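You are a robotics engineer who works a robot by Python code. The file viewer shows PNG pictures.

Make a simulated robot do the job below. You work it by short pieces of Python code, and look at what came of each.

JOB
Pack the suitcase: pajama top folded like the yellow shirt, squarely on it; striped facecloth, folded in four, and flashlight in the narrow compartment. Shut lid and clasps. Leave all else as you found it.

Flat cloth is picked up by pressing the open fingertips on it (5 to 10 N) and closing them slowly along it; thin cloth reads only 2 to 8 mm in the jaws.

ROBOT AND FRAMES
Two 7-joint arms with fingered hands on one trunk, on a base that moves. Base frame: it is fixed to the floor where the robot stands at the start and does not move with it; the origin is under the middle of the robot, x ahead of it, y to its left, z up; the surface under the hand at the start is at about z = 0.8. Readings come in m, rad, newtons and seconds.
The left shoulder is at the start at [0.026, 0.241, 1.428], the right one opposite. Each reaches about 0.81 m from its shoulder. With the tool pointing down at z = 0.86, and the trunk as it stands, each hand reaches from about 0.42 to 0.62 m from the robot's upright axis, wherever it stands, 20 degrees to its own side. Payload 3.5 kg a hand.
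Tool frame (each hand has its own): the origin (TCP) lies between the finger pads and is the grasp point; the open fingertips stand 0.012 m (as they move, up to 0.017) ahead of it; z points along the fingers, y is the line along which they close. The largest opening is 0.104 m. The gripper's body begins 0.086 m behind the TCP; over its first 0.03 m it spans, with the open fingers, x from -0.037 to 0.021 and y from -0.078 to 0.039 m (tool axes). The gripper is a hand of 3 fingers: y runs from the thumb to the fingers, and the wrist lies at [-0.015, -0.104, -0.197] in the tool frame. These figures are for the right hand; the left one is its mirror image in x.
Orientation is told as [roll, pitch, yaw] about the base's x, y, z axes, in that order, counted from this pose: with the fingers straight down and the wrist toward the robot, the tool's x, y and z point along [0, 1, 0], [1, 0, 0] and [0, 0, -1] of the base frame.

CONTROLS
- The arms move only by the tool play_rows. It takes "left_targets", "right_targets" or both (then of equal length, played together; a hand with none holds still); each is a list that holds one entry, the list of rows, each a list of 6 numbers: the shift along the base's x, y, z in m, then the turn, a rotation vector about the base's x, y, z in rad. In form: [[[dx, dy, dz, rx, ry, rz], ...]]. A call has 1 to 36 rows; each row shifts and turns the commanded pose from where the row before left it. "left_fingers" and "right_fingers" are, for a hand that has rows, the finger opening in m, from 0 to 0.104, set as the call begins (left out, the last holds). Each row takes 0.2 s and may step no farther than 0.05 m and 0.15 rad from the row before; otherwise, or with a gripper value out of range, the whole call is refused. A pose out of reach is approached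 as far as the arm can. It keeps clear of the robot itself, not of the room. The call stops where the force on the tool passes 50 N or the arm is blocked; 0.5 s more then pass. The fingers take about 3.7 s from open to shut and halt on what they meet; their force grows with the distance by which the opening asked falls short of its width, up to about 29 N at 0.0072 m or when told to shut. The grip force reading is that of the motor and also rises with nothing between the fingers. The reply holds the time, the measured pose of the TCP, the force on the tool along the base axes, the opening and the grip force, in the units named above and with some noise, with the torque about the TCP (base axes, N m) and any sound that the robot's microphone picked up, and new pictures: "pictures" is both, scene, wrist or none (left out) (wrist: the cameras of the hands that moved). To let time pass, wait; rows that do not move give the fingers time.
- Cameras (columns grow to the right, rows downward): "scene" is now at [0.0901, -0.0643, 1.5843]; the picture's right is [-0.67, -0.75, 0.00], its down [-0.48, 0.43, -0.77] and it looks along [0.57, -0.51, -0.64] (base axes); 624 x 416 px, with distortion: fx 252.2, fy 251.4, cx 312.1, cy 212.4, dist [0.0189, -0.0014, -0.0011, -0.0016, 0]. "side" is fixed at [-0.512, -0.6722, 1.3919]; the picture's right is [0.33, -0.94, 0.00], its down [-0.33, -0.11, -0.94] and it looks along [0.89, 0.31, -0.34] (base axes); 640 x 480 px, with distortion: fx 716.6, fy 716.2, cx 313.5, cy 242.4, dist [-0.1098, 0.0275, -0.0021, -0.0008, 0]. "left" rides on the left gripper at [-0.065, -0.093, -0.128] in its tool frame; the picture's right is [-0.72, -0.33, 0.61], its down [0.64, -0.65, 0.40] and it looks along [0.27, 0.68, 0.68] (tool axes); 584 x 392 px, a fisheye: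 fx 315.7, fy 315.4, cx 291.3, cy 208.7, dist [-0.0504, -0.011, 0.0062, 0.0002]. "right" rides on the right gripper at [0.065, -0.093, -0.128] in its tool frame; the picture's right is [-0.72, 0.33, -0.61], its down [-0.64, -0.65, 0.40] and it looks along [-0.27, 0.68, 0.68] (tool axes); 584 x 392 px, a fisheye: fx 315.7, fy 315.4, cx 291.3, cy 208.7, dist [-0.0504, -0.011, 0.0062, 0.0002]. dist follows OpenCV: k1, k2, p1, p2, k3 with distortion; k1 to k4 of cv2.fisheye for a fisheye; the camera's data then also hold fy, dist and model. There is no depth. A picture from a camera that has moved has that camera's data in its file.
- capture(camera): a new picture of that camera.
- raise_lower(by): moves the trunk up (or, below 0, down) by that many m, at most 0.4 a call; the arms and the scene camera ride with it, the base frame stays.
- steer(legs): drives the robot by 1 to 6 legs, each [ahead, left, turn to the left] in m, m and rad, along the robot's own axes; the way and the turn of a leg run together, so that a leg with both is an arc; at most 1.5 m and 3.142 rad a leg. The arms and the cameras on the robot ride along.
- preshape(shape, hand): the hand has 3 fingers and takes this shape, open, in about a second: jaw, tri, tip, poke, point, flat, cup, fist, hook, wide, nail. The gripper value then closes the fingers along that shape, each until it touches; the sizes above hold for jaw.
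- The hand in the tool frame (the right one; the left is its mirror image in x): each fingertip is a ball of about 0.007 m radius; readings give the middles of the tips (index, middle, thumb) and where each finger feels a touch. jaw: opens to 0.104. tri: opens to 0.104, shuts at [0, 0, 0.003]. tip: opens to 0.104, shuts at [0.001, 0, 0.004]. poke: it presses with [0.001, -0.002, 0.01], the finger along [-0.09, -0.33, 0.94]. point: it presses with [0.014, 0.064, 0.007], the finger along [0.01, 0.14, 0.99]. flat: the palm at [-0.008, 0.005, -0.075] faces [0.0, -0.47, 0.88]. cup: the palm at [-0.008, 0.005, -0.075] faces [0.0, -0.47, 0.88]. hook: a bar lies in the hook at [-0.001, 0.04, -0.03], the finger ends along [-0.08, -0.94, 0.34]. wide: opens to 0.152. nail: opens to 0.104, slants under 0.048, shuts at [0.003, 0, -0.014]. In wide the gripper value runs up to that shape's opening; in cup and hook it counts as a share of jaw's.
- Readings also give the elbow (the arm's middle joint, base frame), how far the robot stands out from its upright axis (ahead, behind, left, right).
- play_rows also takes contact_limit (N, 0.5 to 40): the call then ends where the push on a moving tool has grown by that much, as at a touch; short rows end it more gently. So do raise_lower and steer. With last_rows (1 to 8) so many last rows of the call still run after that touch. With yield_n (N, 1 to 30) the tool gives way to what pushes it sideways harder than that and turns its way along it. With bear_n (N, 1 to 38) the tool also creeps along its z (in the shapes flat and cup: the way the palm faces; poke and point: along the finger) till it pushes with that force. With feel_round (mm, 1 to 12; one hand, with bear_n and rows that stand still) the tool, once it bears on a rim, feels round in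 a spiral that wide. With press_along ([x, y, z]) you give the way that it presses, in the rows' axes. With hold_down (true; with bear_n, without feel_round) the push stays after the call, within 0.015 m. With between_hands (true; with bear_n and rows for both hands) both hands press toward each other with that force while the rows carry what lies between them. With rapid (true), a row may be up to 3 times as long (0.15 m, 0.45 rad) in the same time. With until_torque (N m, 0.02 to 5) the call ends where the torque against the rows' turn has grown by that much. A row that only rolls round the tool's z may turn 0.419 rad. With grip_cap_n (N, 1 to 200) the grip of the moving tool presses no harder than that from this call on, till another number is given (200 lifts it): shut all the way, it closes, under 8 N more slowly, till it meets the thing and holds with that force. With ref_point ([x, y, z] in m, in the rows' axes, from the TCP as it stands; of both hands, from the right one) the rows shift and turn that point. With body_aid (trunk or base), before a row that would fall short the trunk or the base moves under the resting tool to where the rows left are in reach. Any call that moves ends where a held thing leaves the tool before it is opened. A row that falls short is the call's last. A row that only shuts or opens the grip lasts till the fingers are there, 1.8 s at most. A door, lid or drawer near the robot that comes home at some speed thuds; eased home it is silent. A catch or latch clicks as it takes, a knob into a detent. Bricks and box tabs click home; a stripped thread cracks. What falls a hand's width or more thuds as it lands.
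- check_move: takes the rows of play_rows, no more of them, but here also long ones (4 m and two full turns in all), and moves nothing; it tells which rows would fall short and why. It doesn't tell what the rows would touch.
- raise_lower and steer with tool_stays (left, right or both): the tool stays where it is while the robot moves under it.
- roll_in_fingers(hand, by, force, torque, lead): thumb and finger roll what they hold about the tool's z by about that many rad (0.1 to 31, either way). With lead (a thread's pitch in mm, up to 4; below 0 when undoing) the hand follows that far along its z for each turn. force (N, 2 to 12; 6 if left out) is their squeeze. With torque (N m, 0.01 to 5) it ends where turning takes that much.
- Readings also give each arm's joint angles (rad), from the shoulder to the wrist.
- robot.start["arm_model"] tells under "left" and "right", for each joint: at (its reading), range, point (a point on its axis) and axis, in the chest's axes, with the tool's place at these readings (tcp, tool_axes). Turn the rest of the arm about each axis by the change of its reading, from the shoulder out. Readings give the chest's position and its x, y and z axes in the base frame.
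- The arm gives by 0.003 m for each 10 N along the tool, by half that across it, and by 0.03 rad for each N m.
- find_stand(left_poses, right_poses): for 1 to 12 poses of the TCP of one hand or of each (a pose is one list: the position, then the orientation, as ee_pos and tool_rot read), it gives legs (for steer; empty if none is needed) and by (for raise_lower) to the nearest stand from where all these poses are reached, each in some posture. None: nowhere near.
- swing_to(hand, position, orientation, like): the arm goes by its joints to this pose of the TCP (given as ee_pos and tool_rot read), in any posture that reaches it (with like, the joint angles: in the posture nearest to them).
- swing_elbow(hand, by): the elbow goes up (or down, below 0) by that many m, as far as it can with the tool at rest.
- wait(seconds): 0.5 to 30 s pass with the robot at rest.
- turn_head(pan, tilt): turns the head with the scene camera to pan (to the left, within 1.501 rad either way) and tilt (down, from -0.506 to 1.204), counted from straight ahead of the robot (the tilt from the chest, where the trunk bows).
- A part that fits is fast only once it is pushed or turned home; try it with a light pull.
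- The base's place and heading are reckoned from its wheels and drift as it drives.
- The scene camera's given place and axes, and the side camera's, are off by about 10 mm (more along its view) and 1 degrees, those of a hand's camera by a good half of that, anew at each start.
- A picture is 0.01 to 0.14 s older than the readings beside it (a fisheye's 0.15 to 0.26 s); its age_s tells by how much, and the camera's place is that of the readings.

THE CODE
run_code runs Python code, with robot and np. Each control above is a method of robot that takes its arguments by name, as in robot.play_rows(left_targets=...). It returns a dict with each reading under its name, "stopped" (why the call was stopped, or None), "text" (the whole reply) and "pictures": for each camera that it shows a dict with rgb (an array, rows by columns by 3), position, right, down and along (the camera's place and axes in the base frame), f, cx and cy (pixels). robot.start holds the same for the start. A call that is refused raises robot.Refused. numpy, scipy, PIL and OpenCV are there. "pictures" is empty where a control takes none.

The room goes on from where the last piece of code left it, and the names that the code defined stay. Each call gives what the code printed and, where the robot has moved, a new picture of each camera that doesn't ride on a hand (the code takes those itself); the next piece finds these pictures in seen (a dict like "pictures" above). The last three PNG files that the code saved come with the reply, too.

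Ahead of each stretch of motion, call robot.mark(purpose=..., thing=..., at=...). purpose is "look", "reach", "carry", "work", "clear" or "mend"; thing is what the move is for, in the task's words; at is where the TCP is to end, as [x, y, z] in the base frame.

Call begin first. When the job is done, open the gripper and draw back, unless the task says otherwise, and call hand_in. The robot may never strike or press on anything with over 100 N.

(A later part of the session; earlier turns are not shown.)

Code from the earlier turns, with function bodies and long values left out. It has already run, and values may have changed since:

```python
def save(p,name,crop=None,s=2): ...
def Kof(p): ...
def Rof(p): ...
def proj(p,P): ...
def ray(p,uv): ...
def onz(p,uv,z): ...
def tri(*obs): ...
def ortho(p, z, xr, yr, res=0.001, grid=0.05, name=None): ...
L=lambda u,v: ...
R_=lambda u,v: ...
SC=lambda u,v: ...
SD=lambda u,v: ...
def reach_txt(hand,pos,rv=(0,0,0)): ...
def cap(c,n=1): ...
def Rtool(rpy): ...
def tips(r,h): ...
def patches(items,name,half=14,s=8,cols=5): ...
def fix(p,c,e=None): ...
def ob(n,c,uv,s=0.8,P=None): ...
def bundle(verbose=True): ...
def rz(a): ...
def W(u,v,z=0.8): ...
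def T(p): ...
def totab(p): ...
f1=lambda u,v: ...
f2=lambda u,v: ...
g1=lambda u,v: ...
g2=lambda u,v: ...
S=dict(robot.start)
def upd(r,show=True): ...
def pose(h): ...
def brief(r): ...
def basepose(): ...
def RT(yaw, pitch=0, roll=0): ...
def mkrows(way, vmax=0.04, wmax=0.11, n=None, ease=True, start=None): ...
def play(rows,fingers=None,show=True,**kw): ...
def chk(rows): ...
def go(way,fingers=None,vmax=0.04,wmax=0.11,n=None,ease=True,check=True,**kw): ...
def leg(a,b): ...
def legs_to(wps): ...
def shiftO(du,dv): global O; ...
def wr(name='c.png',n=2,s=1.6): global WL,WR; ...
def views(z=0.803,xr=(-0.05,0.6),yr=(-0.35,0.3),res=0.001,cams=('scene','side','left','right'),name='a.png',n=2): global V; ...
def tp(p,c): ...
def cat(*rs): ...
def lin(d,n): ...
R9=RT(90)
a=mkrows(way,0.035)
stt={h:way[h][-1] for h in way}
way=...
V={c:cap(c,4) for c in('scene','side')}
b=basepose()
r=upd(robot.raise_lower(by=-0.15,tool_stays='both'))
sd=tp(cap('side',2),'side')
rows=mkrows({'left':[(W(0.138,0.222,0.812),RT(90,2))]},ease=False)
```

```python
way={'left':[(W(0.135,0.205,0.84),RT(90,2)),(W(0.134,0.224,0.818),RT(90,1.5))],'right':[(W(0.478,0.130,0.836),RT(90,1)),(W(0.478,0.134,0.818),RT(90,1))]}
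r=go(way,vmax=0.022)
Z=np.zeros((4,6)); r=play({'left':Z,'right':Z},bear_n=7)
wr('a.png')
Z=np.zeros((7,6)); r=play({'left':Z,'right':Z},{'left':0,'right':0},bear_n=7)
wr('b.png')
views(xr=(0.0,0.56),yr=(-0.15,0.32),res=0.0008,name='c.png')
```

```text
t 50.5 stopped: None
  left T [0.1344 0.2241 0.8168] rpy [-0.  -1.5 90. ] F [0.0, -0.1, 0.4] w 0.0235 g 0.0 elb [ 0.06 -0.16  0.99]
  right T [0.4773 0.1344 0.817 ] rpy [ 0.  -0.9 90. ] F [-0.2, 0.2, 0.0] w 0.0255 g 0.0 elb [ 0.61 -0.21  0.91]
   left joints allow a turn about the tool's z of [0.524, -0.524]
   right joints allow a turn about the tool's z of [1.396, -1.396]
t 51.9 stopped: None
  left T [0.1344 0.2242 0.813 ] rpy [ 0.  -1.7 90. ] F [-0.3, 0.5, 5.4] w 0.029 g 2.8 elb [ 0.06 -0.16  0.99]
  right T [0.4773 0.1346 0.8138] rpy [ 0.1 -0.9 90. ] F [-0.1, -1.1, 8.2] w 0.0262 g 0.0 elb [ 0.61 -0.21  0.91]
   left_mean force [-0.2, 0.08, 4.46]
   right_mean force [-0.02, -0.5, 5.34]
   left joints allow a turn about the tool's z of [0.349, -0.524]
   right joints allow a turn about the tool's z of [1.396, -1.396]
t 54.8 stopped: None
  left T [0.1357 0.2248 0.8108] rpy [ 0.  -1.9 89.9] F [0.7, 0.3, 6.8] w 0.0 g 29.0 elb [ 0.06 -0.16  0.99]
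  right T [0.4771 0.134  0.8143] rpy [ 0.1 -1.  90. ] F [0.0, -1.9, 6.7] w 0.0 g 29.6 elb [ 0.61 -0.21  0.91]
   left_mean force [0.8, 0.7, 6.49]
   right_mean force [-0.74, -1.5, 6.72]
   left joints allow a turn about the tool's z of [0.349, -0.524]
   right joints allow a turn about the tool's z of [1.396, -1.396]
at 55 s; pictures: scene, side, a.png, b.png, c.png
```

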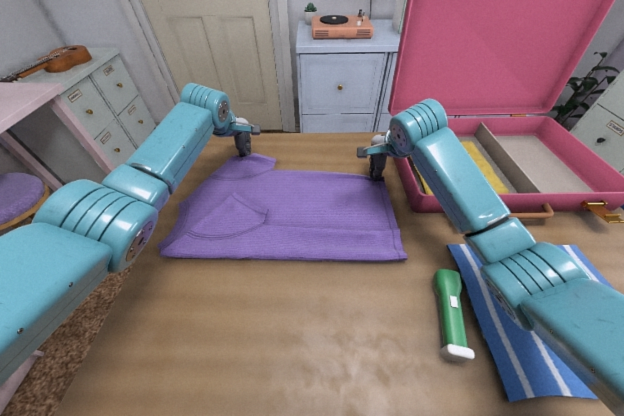

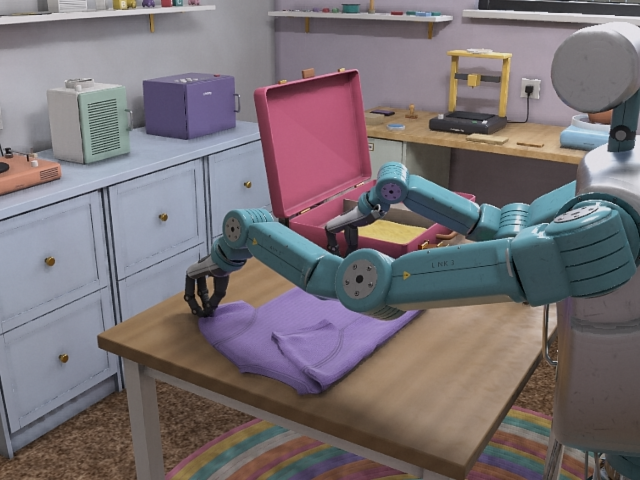

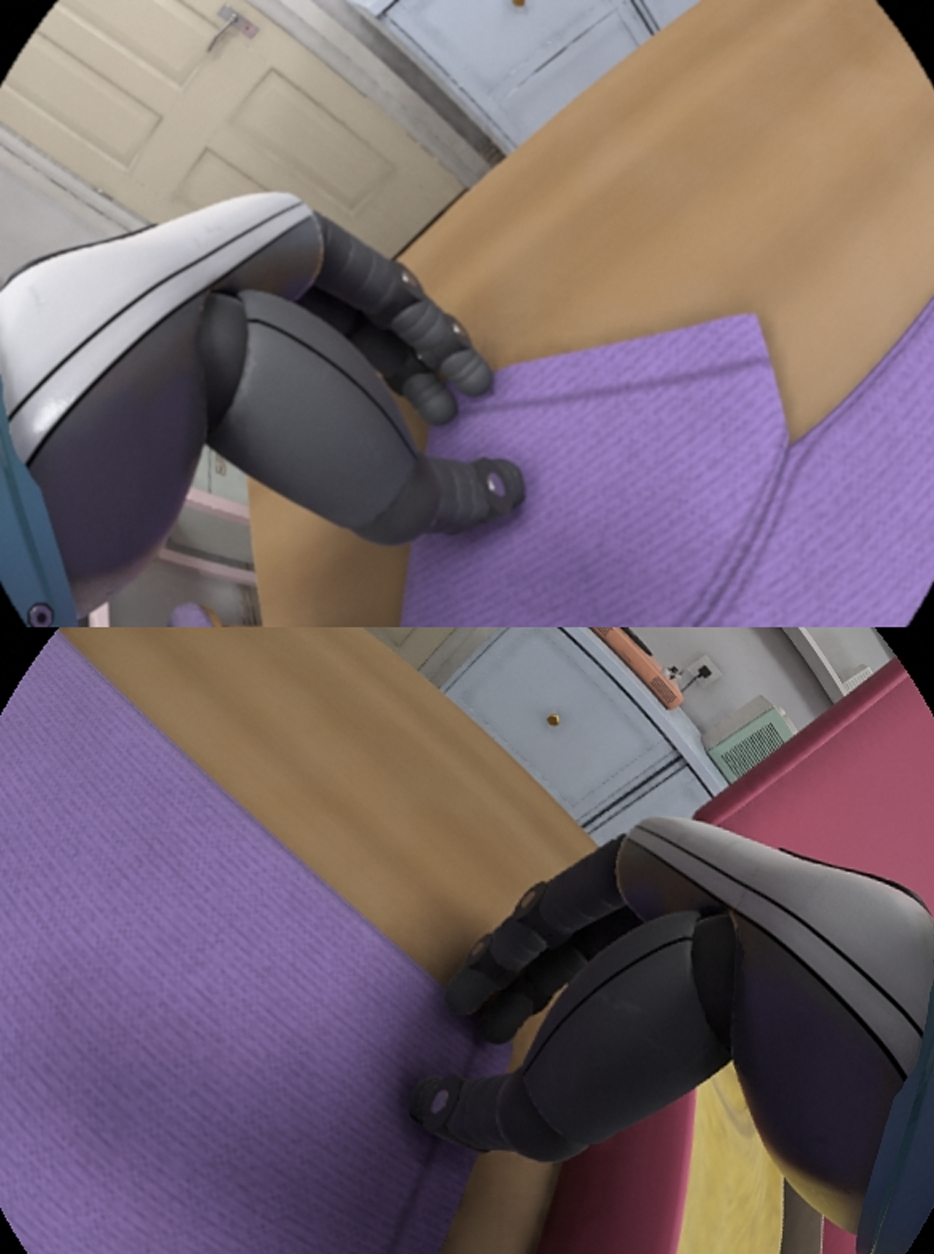

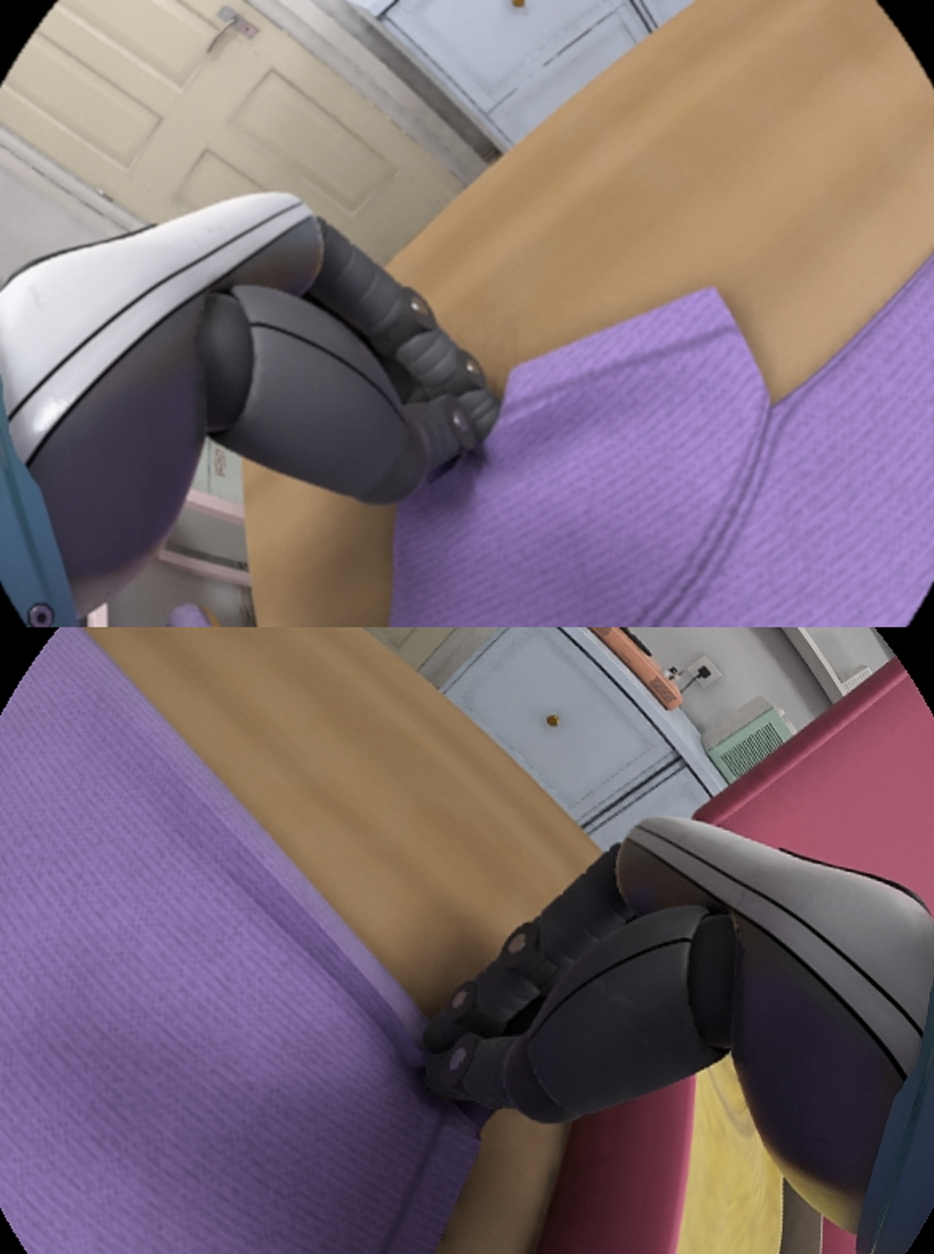

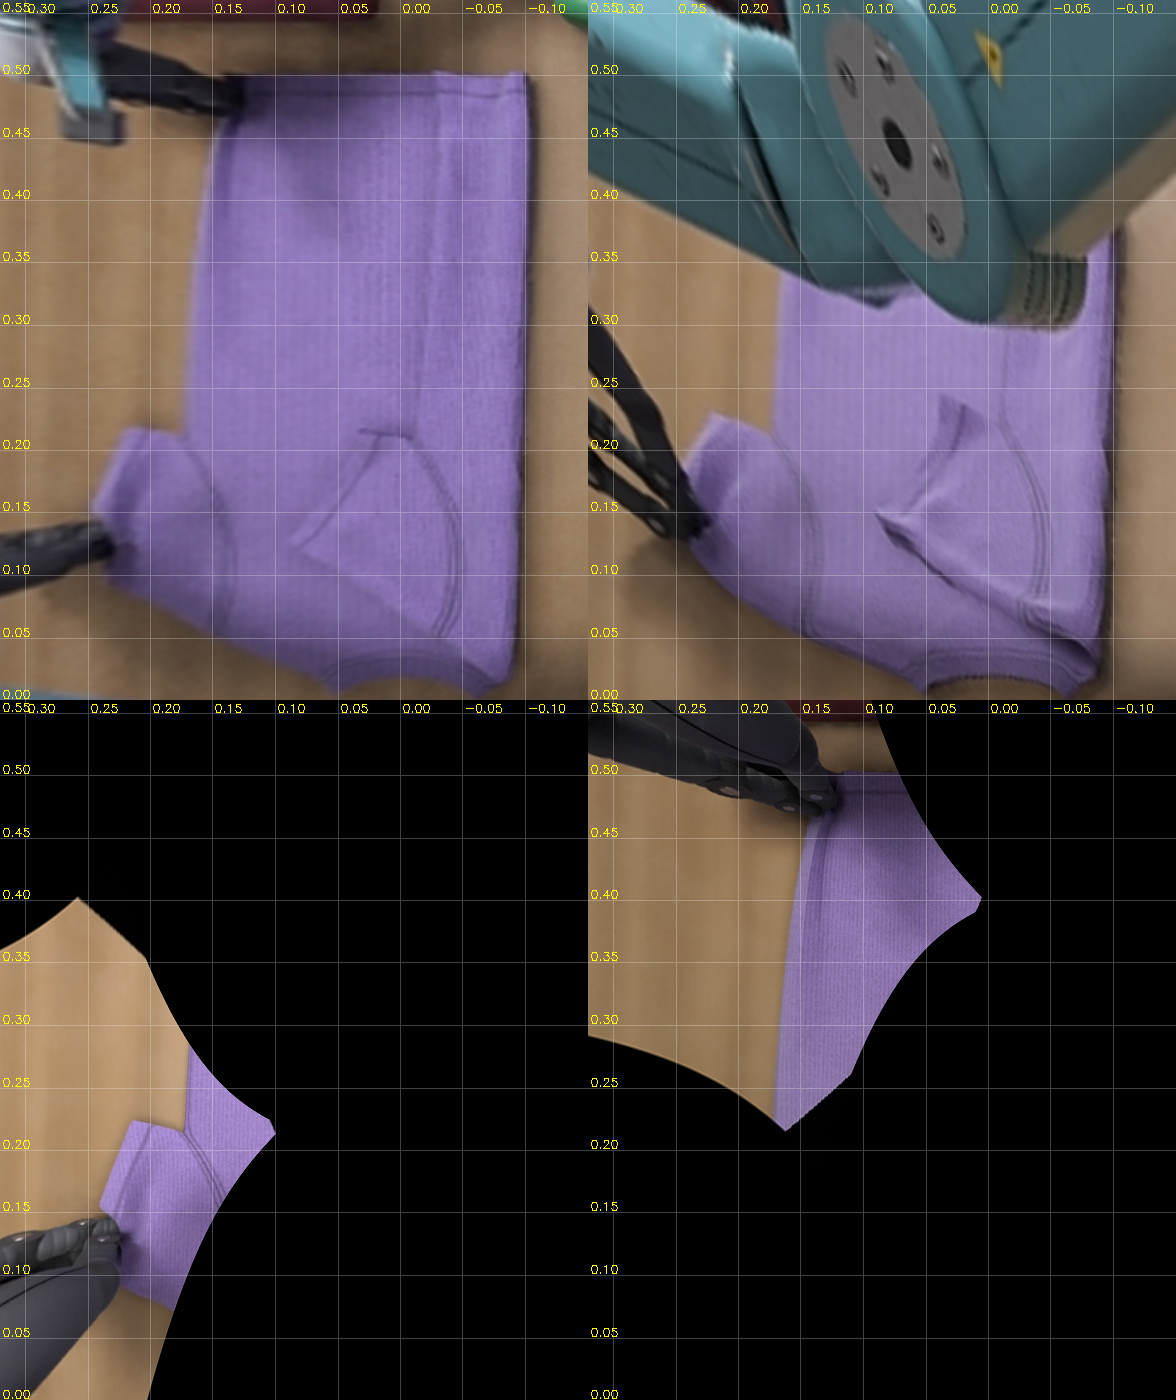

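```python
robot.mark(purpose='work',thing='pajama top',at=W(0.135,-0.025,0.828).tolist())
way={'left':[(W(0.135,0.205,0.86),RT(90,2)),(W(0.135,0.14,0.905),RT(90,3))],
     'right':[(W(0.478,0.128,0.832),RT(90,1)),(W(0.478,0.110,0.849),RT(90,1))]}
r=go(way,vmax=0.022)
wr('a.png')
r=upd(robot.raise_lower(by=0.15,tool_stays='both'))
```

```text
t 56.1 stopped: stopped in row 5 (left hand): the held thing left the tool; the commanded pose is now the measured one
  left T [0.133  0.1994 0.861 ] rpy [ 0.1 -1.6 90.1] F [0.4, 0.4, -0.2] w 0.0 g 26.8 elb [ 0.03 -0.16  0.97]
  right T [0.479  0.1272 0.83  ] rpy [ 0.  -0.9 90. ] F [-0.1, 0.3, -0.6] w 0.0 g 29.0 elb [ 0.61 -0.21  0.91]
   left joints allow a turn about the tool's z of [0.873, -0.873]
   right joints allow a turn about the tool's z of [1.396, -1.396]
   stopped in row 5 (left hand) the held thing left the tool; the commanded pose is now the measured one
t 58.8 stopped: None
  left T [0.133  0.1989 0.8606] rpy [ 0.1 -1.5 90. ] F [0.1, 0.3, 0.1] w 0.0007 g 3.0 elb [ 0.07 -0.19  1.08]
  right T [0.4788 0.1271 0.8294] rpy [ 0.  -0.9 90. ] F [-0.2, -0.1, 0.3] w 0.0 g 28.9 elb [ 0.59 -0.24  1.  ]
   left hand out of reach, approached as far as the arm can row 1
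at 59 s; pictures: scene, side, a.png
```

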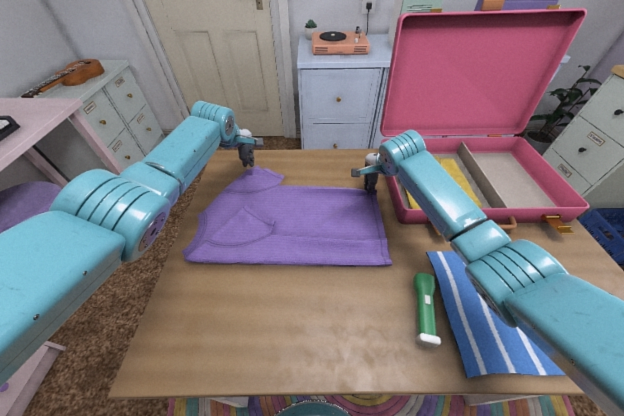

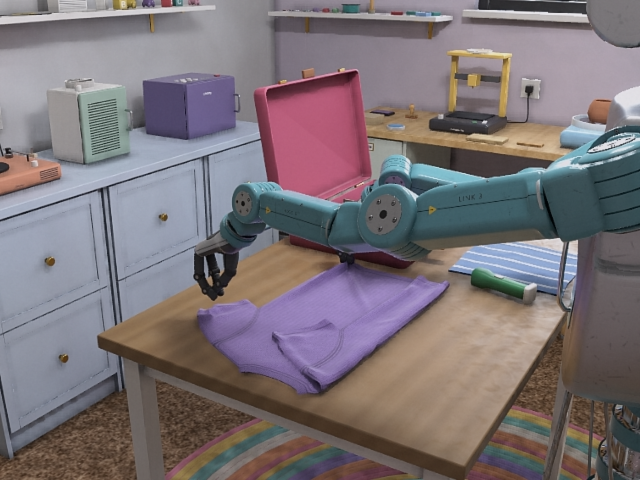

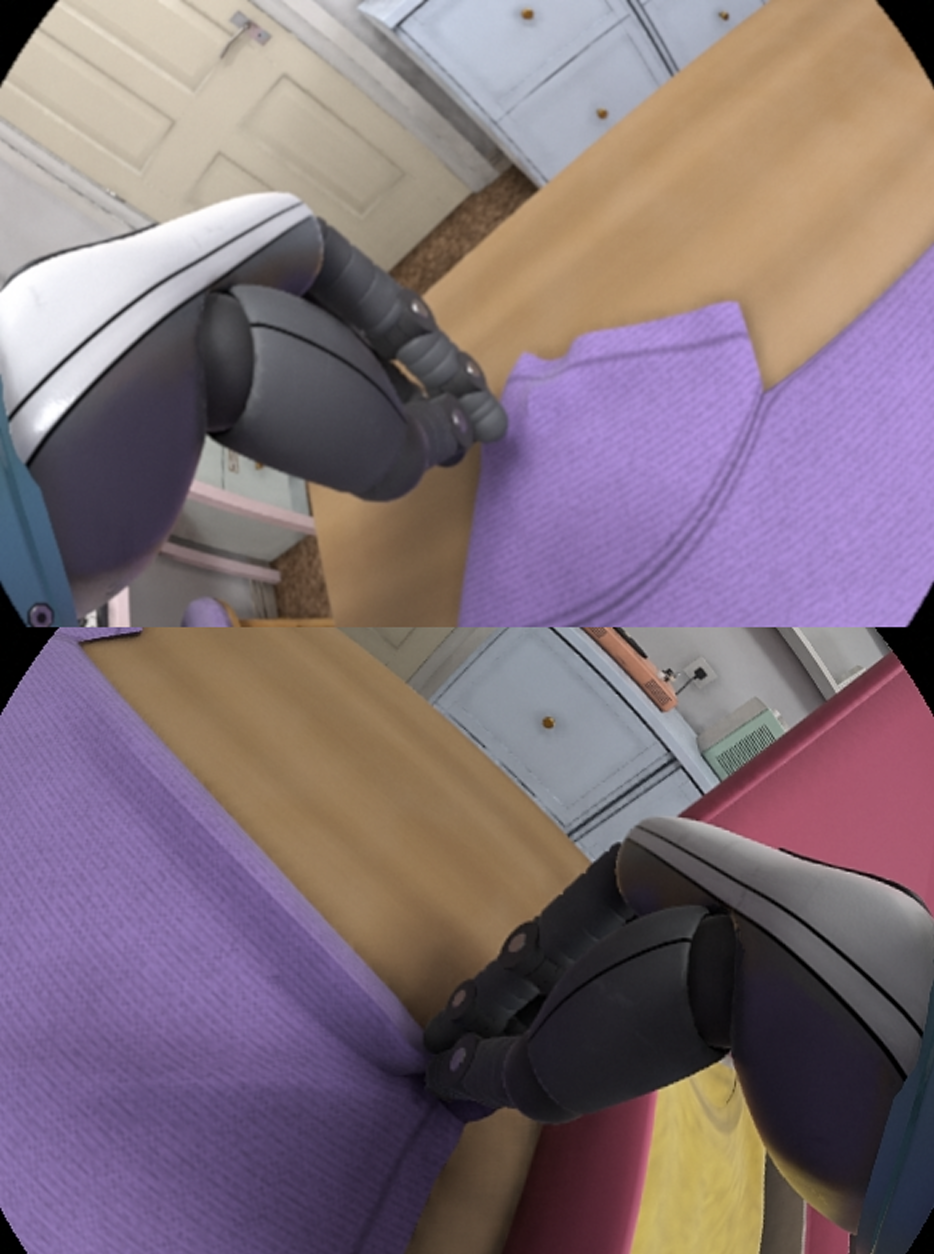

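```python
print(S['left_fingertips'],S['right_fingertips'],S['chest position'],S['trunk travel left (down, up)'])
views(xr=(0.0,0.56),yr=(-0.15,0.32),res=0.0008)
for v in (0.2,0.21,0.22,0.23):
    print(v,chk(mkrows({'left':[(W(0.145,v,0.811),RT(90,0))]},ease=False)))
```

```text
[[-0.0088, 0.0016, 0.0041], [0.0113, 0.0004, 0.0032], [0.001, 0.0047, -0.006]] [[0.0067, -0.0011, 0.0026], [-0.0104, 0.0011, 0.0038], [-0.0008, -0.009, 0.0033]] [0.5761, -0.8333, 1.185] [-0.279, 0.475]
0.2 left hand would fall short: row 1, 2 (row 1: the arm is stretched; short by 0.007 m and 0.0 rad; the last pose is in reach with the trunk moved by -0.1 m; with body_aid the robot looks for a place from which the rows are in reach)
0.21 left hand would fall short: row 1, 2 (row 1: the arm is stretched; short by 0.015 m and 0.0 rad; the last pose is in reach with the trunk moved by -0.15 m; with body_aid the robot looks for a place from which the rows are in reach)
0.22 left hand would fall short: row 1, 2 (row 1: the arm is stretched; short by 0.019 m and 0.017 rad; the last pose is in reach with the trunk moved by -0.15 m; with body_aid the robot looks for a place from which the rows are in reach)
0.23 left hand would fall short: row 1, 2 (row 1: the arm is stretched; short by 0.023 m and 0.017 rad; the last pose is in reach with the trunk moved by -0.2 m; with body_aid the robot looks for a place from which the rows are in reach)
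at 59 s; pictures: scene, side, a.png
```

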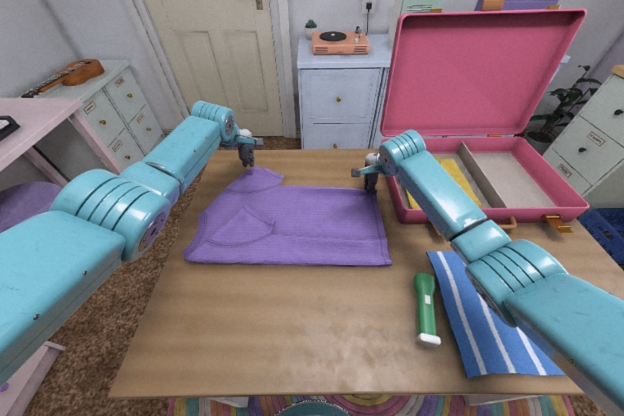

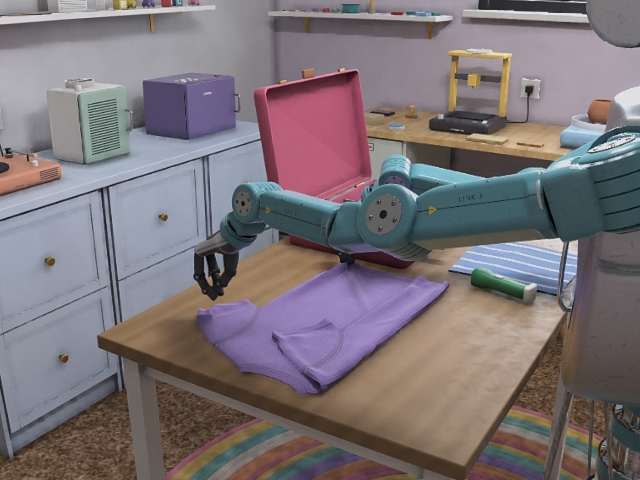

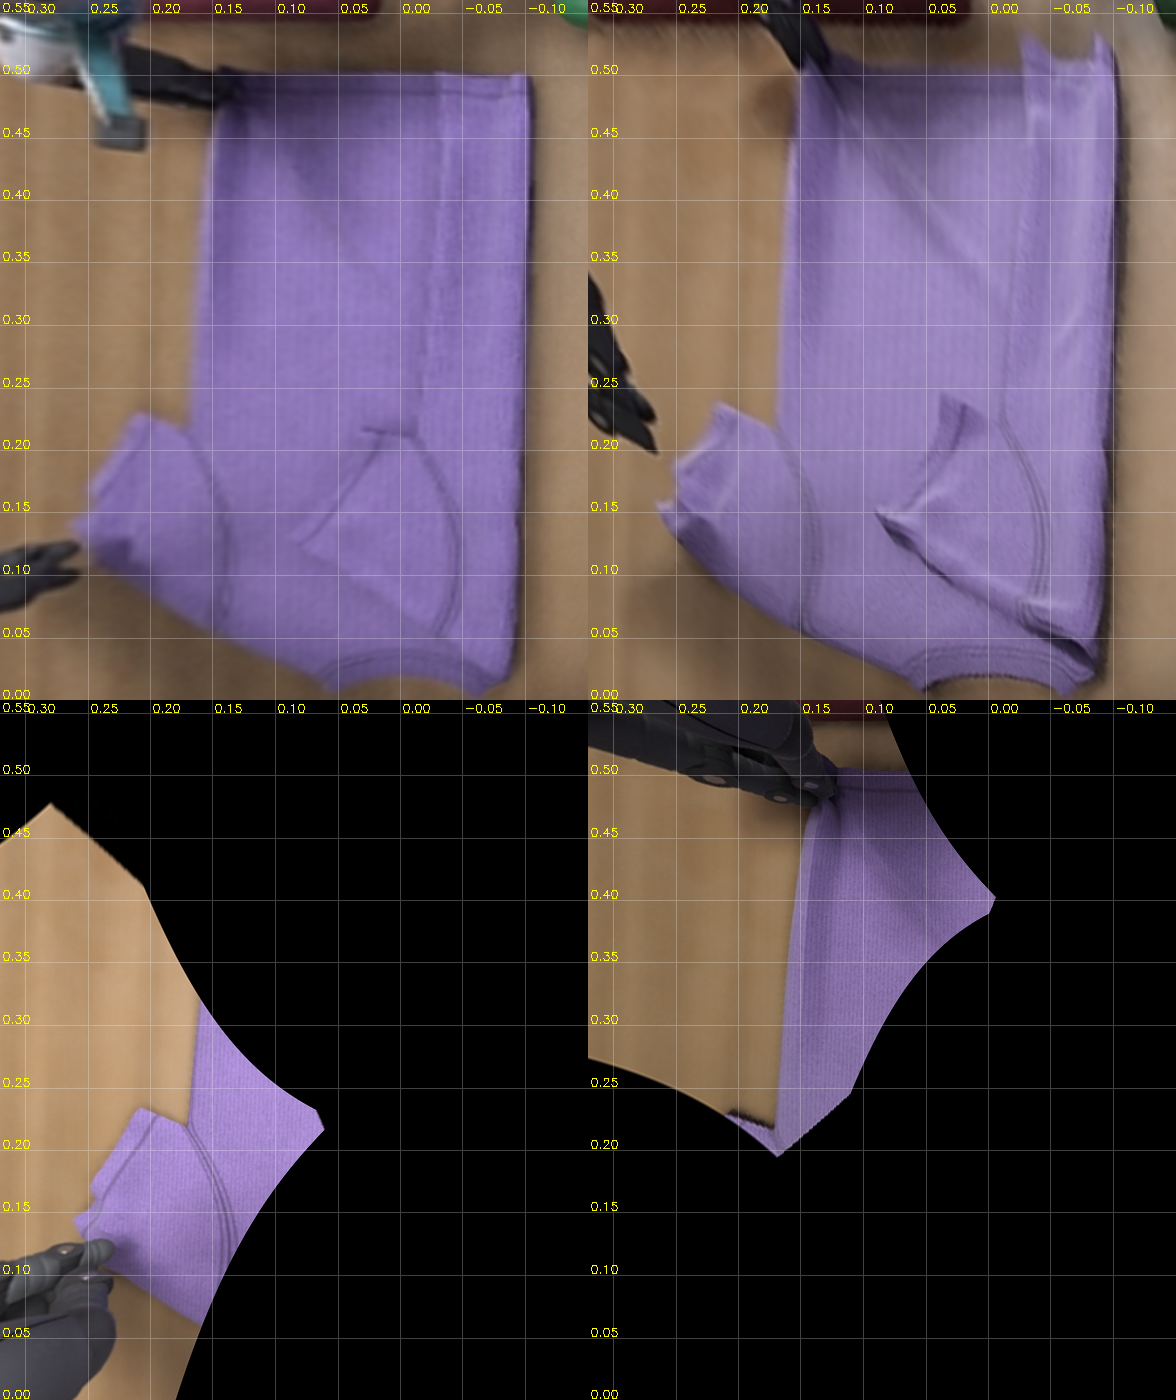

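```python
_play=play
def play(rows,fingers=None,show=True,stop_ok=False,**kw):
    r=_play(rows,fingers,show,**kw)
    if r.get('stopped') and not stop_ok: raise Exception('stopped: '+str(r['stopped']))
    return r
robot.mark(purpose='mend',thing='pajama top',at=W(0.148,0.211,0.814).tolist())
r=upd(robot.raise_lower(by=-0.075,tool_stays='both'))
r=go({'left':[(W(0.148,0.211,0.84),RT(90,0)),(W(0.148,0.211,0.826),RT(90,0))]},{'left':0.04},n=9)
print(r['left_fingertips'])
r=go({'left':[(W(0.148,0.211,0.818),RT(90,0))]},n=2,ease=False)
r=play({'left':np.zeros((4,6))},bear_n=7);print(r['left_fingertips'])
wr('a.png')
```

```text
t 60.8 stopped: None
  left T [0.1329 0.1991 0.8617] rpy [-0.  -1.6 90. ] F [0.0, -0.2, 0.4] w 0.0 g 0.0 elb [ 0.04 -0.17  0.99]
  right T [0.4787 0.1273 0.8308] rpy [ 0.1 -1.  90. ] F [-0.3, -0.2, -0.4] w 0.0 g 28.7 elb [ 0.61 -0.21  0.93]
t 62.9 stopped: None
  left T [0.1478 0.2116 0.8249] rpy [ 0.  -0.1 90. ] F [-0.3, 0.3, 0.4] w 0.0375 g 0.0 elb [ 0.06 -0.16  1.  ]
  right T [0.4786 0.1274 0.8298] rpy [ 0.  -0.9 90. ] F [-0.3, 0.0, -0.5] w 0.0 g 28.5 elb [ 0.61 -0.21  0.93]
   left joints allow a turn about the tool's z of [0.524, -0.524]
[[-0.0064, 0.0268, 0.0044], [0.0108, 0.0271, 0.0038], [-0.0005, -0.028, 0.0022]]
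t 63.7 stopped: None
  left T [0.1482 0.2114 0.8183] rpy [ 0.  -0.1 90. ] F [-0.1, -0.2, 0.8] w 0.0375 g 0.1 elb [ 0.06 -0.16  1.  ]
  right T [0.4786 0.1274 0.8297] rpy [ 0.  -0.9 90. ] F [-0.1, -0.1, -0.3] w 0.0 g 28.4 elb [ 0.61 -0.21  0.93]
   left joints allow a turn about the tool's z of [0.524, -0.524]
t 65.1 stopped: None
  left T [0.1483 0.2115 0.8136] rpy [ 0.  -0.2 90. ] F [-1.1, 0.2, 6.3] w 0.0389 g 0.1 elb [ 0.07 -0.16  1.  ]
  right T [0.4786 0.127  0.8299] rpy [ 0.1 -0.9 90. ] F [-0.1, -0.2, -0.2] w 0.0 g 29.1 elb [ 0.61 -0.21  0.92]
   left_mean force [-0.38, 0.07, 3.87]
   right_mean force [-0.14, -0.11, -0.35]
   left joints allow a turn about the tool's z of [0.524, -0.524]
[[-0.0064, 0.0268, 0.0044], [0.0108, 0.0271, 0.0038], [0.001, -0.0283, 0.0029]]
at 65 s; pictures: scene, side, a.png
```

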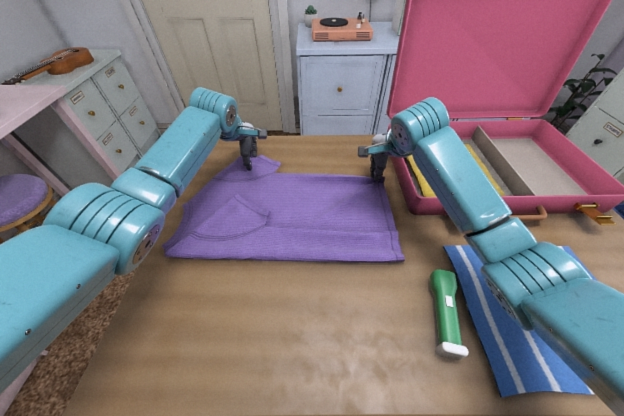

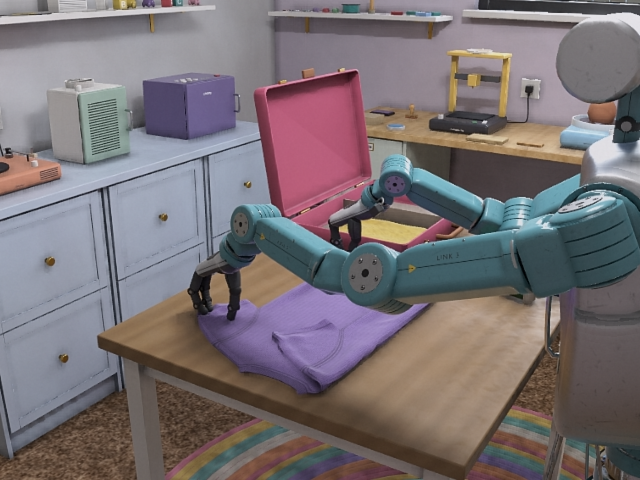

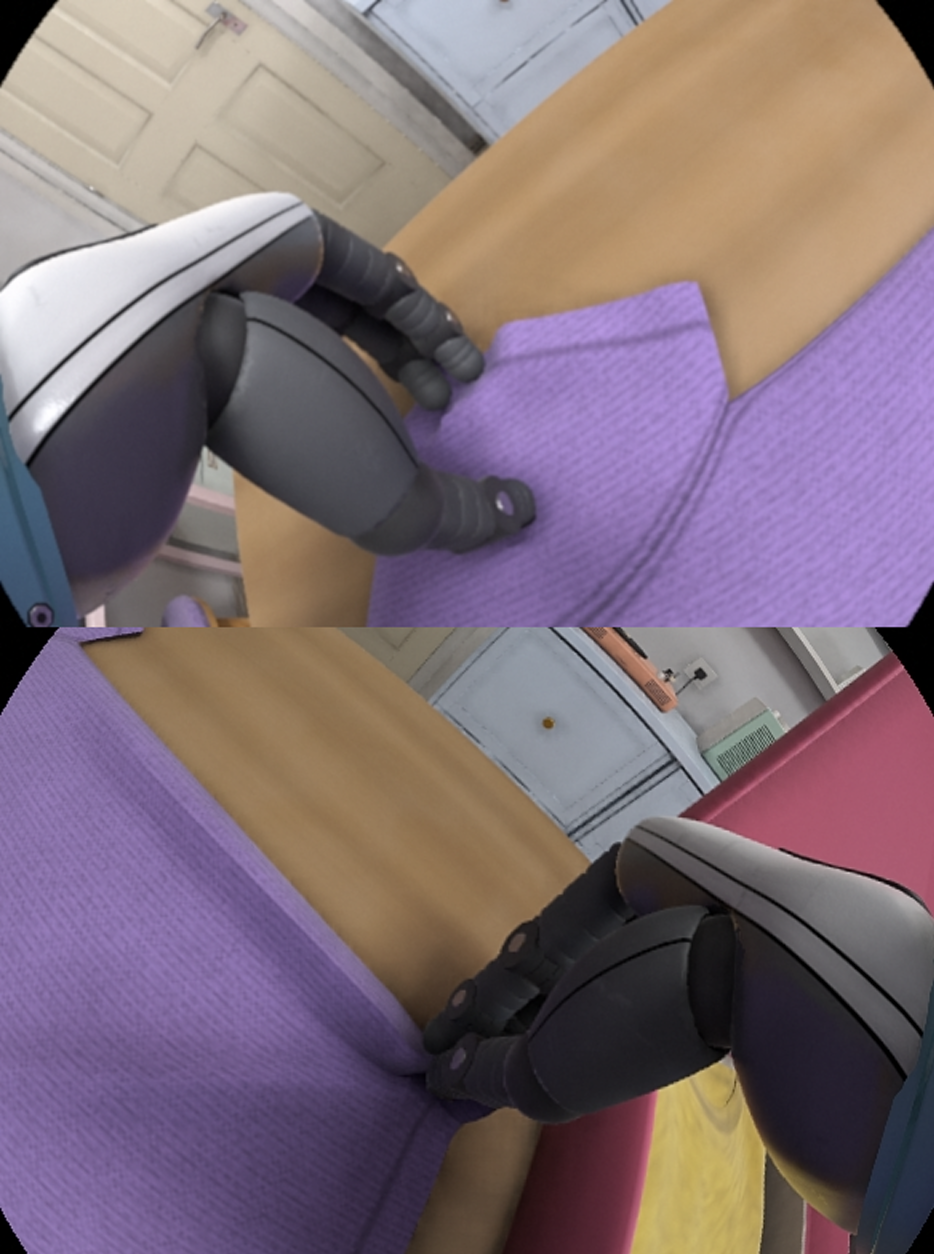

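```python
r=play({'left':lin([0,-0.012,0],8)},{'left':0},bear_n=7);print(r['left_fingertips'])
wr('a.png')
views(xr=(0.0,0.56),yr=(-0.15,0.32),res=0.0008,name='c.png',cams=('scene','side'))
```

```text
t 67.2 stopped: None
  left T [0.1493 0.2002 0.8141] rpy [-0.1 -0.3 89.9] F [0.4, 1.5, 7.7] w 0.0 g 25.7 elb [ 0.06 -0.17  0.98]
  right T [0.4788 0.127  0.83  ] rpy [ 0.1 -0.9 90. ] F [0.0, -0.2, -0.5] w 0.0 g 28.2 elb [ 0.61 -0.21  0.93]
   left joints allow a turn about the tool's z of [0.524, -0.698]
[[-0.006, 0.0062, 0.0051], [0.0117, 0.0029, 0.0039], [0.0003, -0.0106, 0.0039]]
at 68 s; pictures: scene, side, a.png, c.png
```

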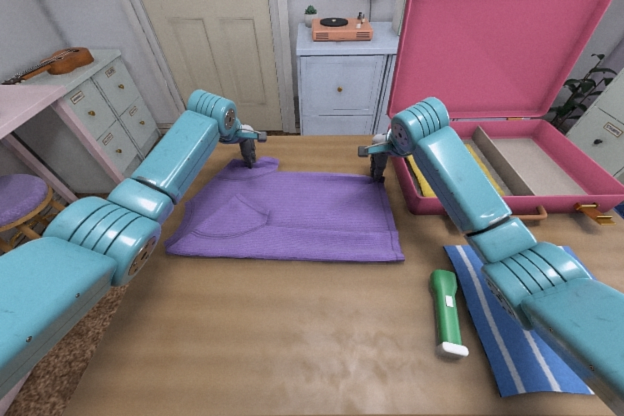

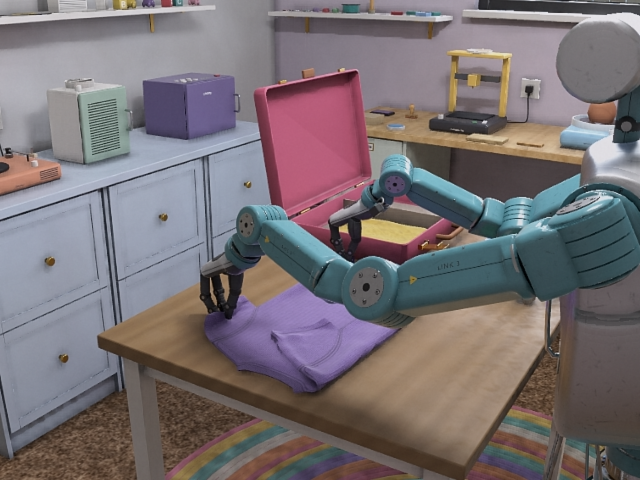

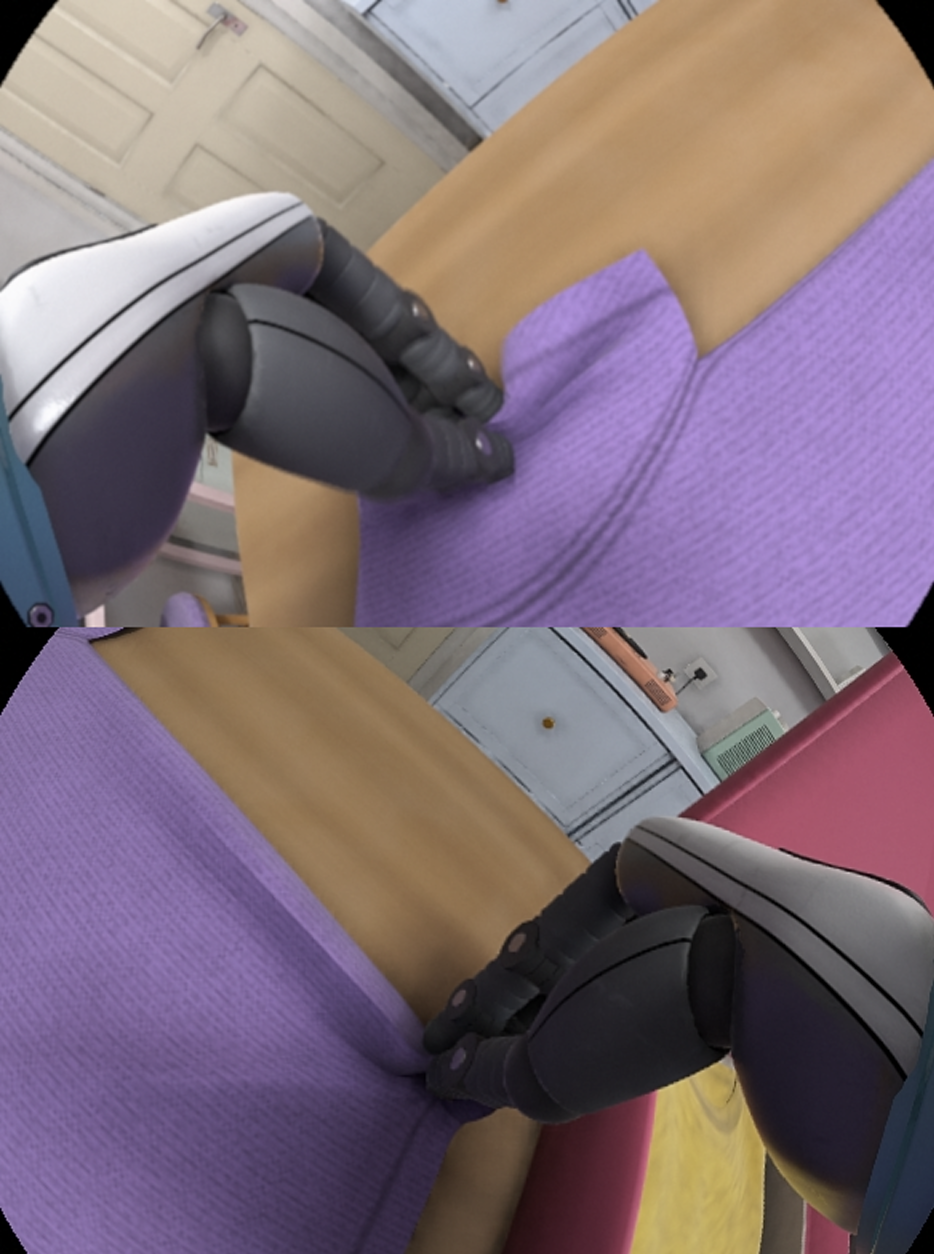

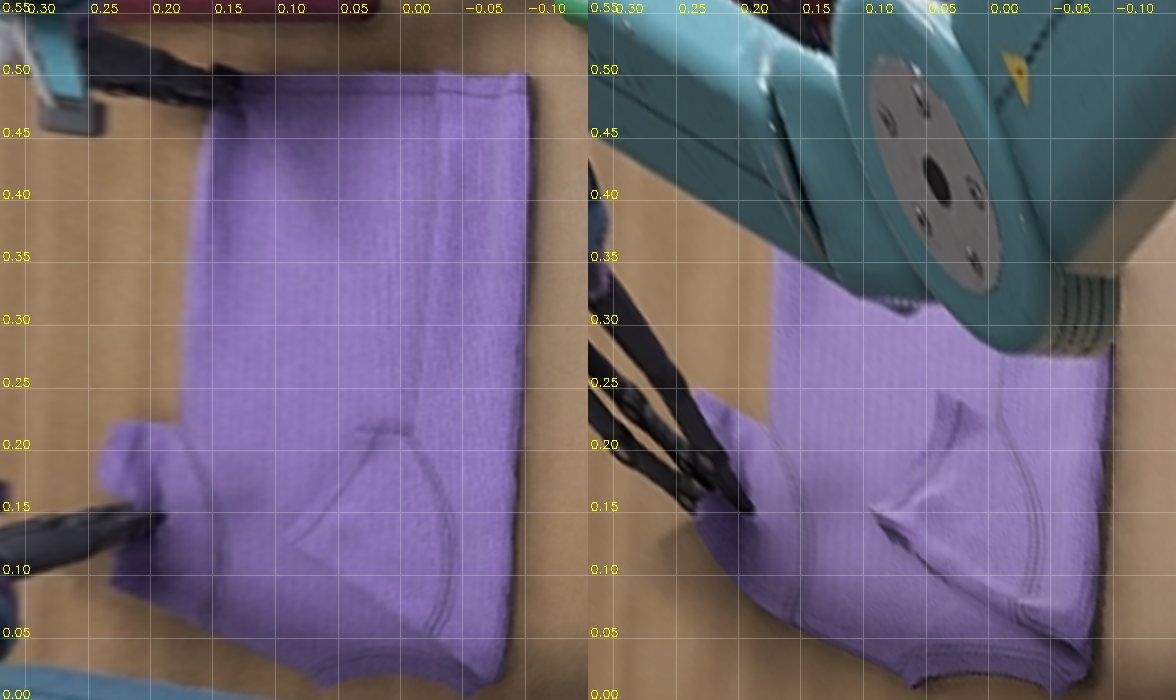

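```python
robot.mark(purpose='work',thing='pajama top',at=W(0.141,0.01,0.828).tolist())
way={'left':[(W(0.149,0.192,0.845),RT(90,0)),(W(0.147,0.14,0.888),RT(90,2))],
     'right':[(W(0.478,0.122,0.838),RT(90,1)),(W(0.477,0.110,0.846),RT(90,1))]}
r=go(way,vmax=0.02);print(r['left_fingertips'],r['right_fingertips'])
r=upd(robot.raise_lower(by=0.135,tool_stays='both'))
if r['stopped']: raise Exception(r['stopped'])
way={'left':[(W(0.145,0.085,0.888),RT(90,14)),(W(0.142,0.03,0.86),RT(90,28)),(W(0.141,0.01,0.829),RT(90,35))],
     'right':[(W(0.476,0.084,0.848),RT(90,14)),(W(0.475,0.055,0.838),RT(90,28)),(W(0.474,0.044,0.825),RT(90,35))]}
r=go(way,vmax=0.022,wmax=0.09)
wr('a.png')
views(xr=(0.0,0.56),yr=(-0.15,0.32),res=0.0008,name='c.png')
```

```text
t 69.4 stopped: None
  left T [0.1457 0.1385 0.883 ] rpy [ 0.  -1.6 90.1] F [-0.1, 0.2, 0.1] w 0.0 g 29.3 elb [ 0.02 -0.19  0.95]
  right T [0.4774 0.11   0.8464] rpy [ 0.1 -0.9 90. ] F [-0.1, 0.5, -0.5] w 0.0 g 28.8 elb [ 0.62 -0.22  0.92]
   left joints allow a turn about the tool's z of [1.396, -1.396]
   right joints allow a turn about the tool's z of [1.571, -1.571]
[[-0.0057, 0.0038, 0.005], [0.0098, 0.0025, 0.0027], [0.0003, -0.0093, 0.0035]] [[0.0067, -0.0011, 0.0026], [-0.0104, 0.0011, 0.0038], [-0.0008, -0.009, 0.0033]]
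t 72.1 stopped: None
  left T [0.1465 0.1381 0.8818] rpy [-0.  -1.5 90. ] F [-0.4, -0.2, 0.3] w 0.0 g 28.8 elb [ 0.04 -0.24  1.07]
  right T [0.4769 0.11   0.8457] rpy [ 0.1 -0.9 90. ] F [-0.1, -0.2, -0.4] w 0.0 g 28.6 elb [ 0.59 -0.26  1.05]
t 74.6 stopped: None
  left T [0.1409 0.0102 0.8298] rpy [  0.1 -34.8  90. ] F [1.7, 0.0, 0.7] w 0.0 g 28.7 elb [-0.   -0.44  0.95]
  right T [0.4743 0.0443 0.8252] rpy [ -0.2 -35.1  90.1] F [-0.8, -0.6, 0.7] w 0.0 g 28.6 elb [ 0.6  -0.41  0.96]
   left joints allow a turn about the tool's z of [1.92, -0.524]
   right joints allow a turn about the tool's z of [0.524, -5.76]
at 75 s; pictures: scene, side, a.png, c.png
```

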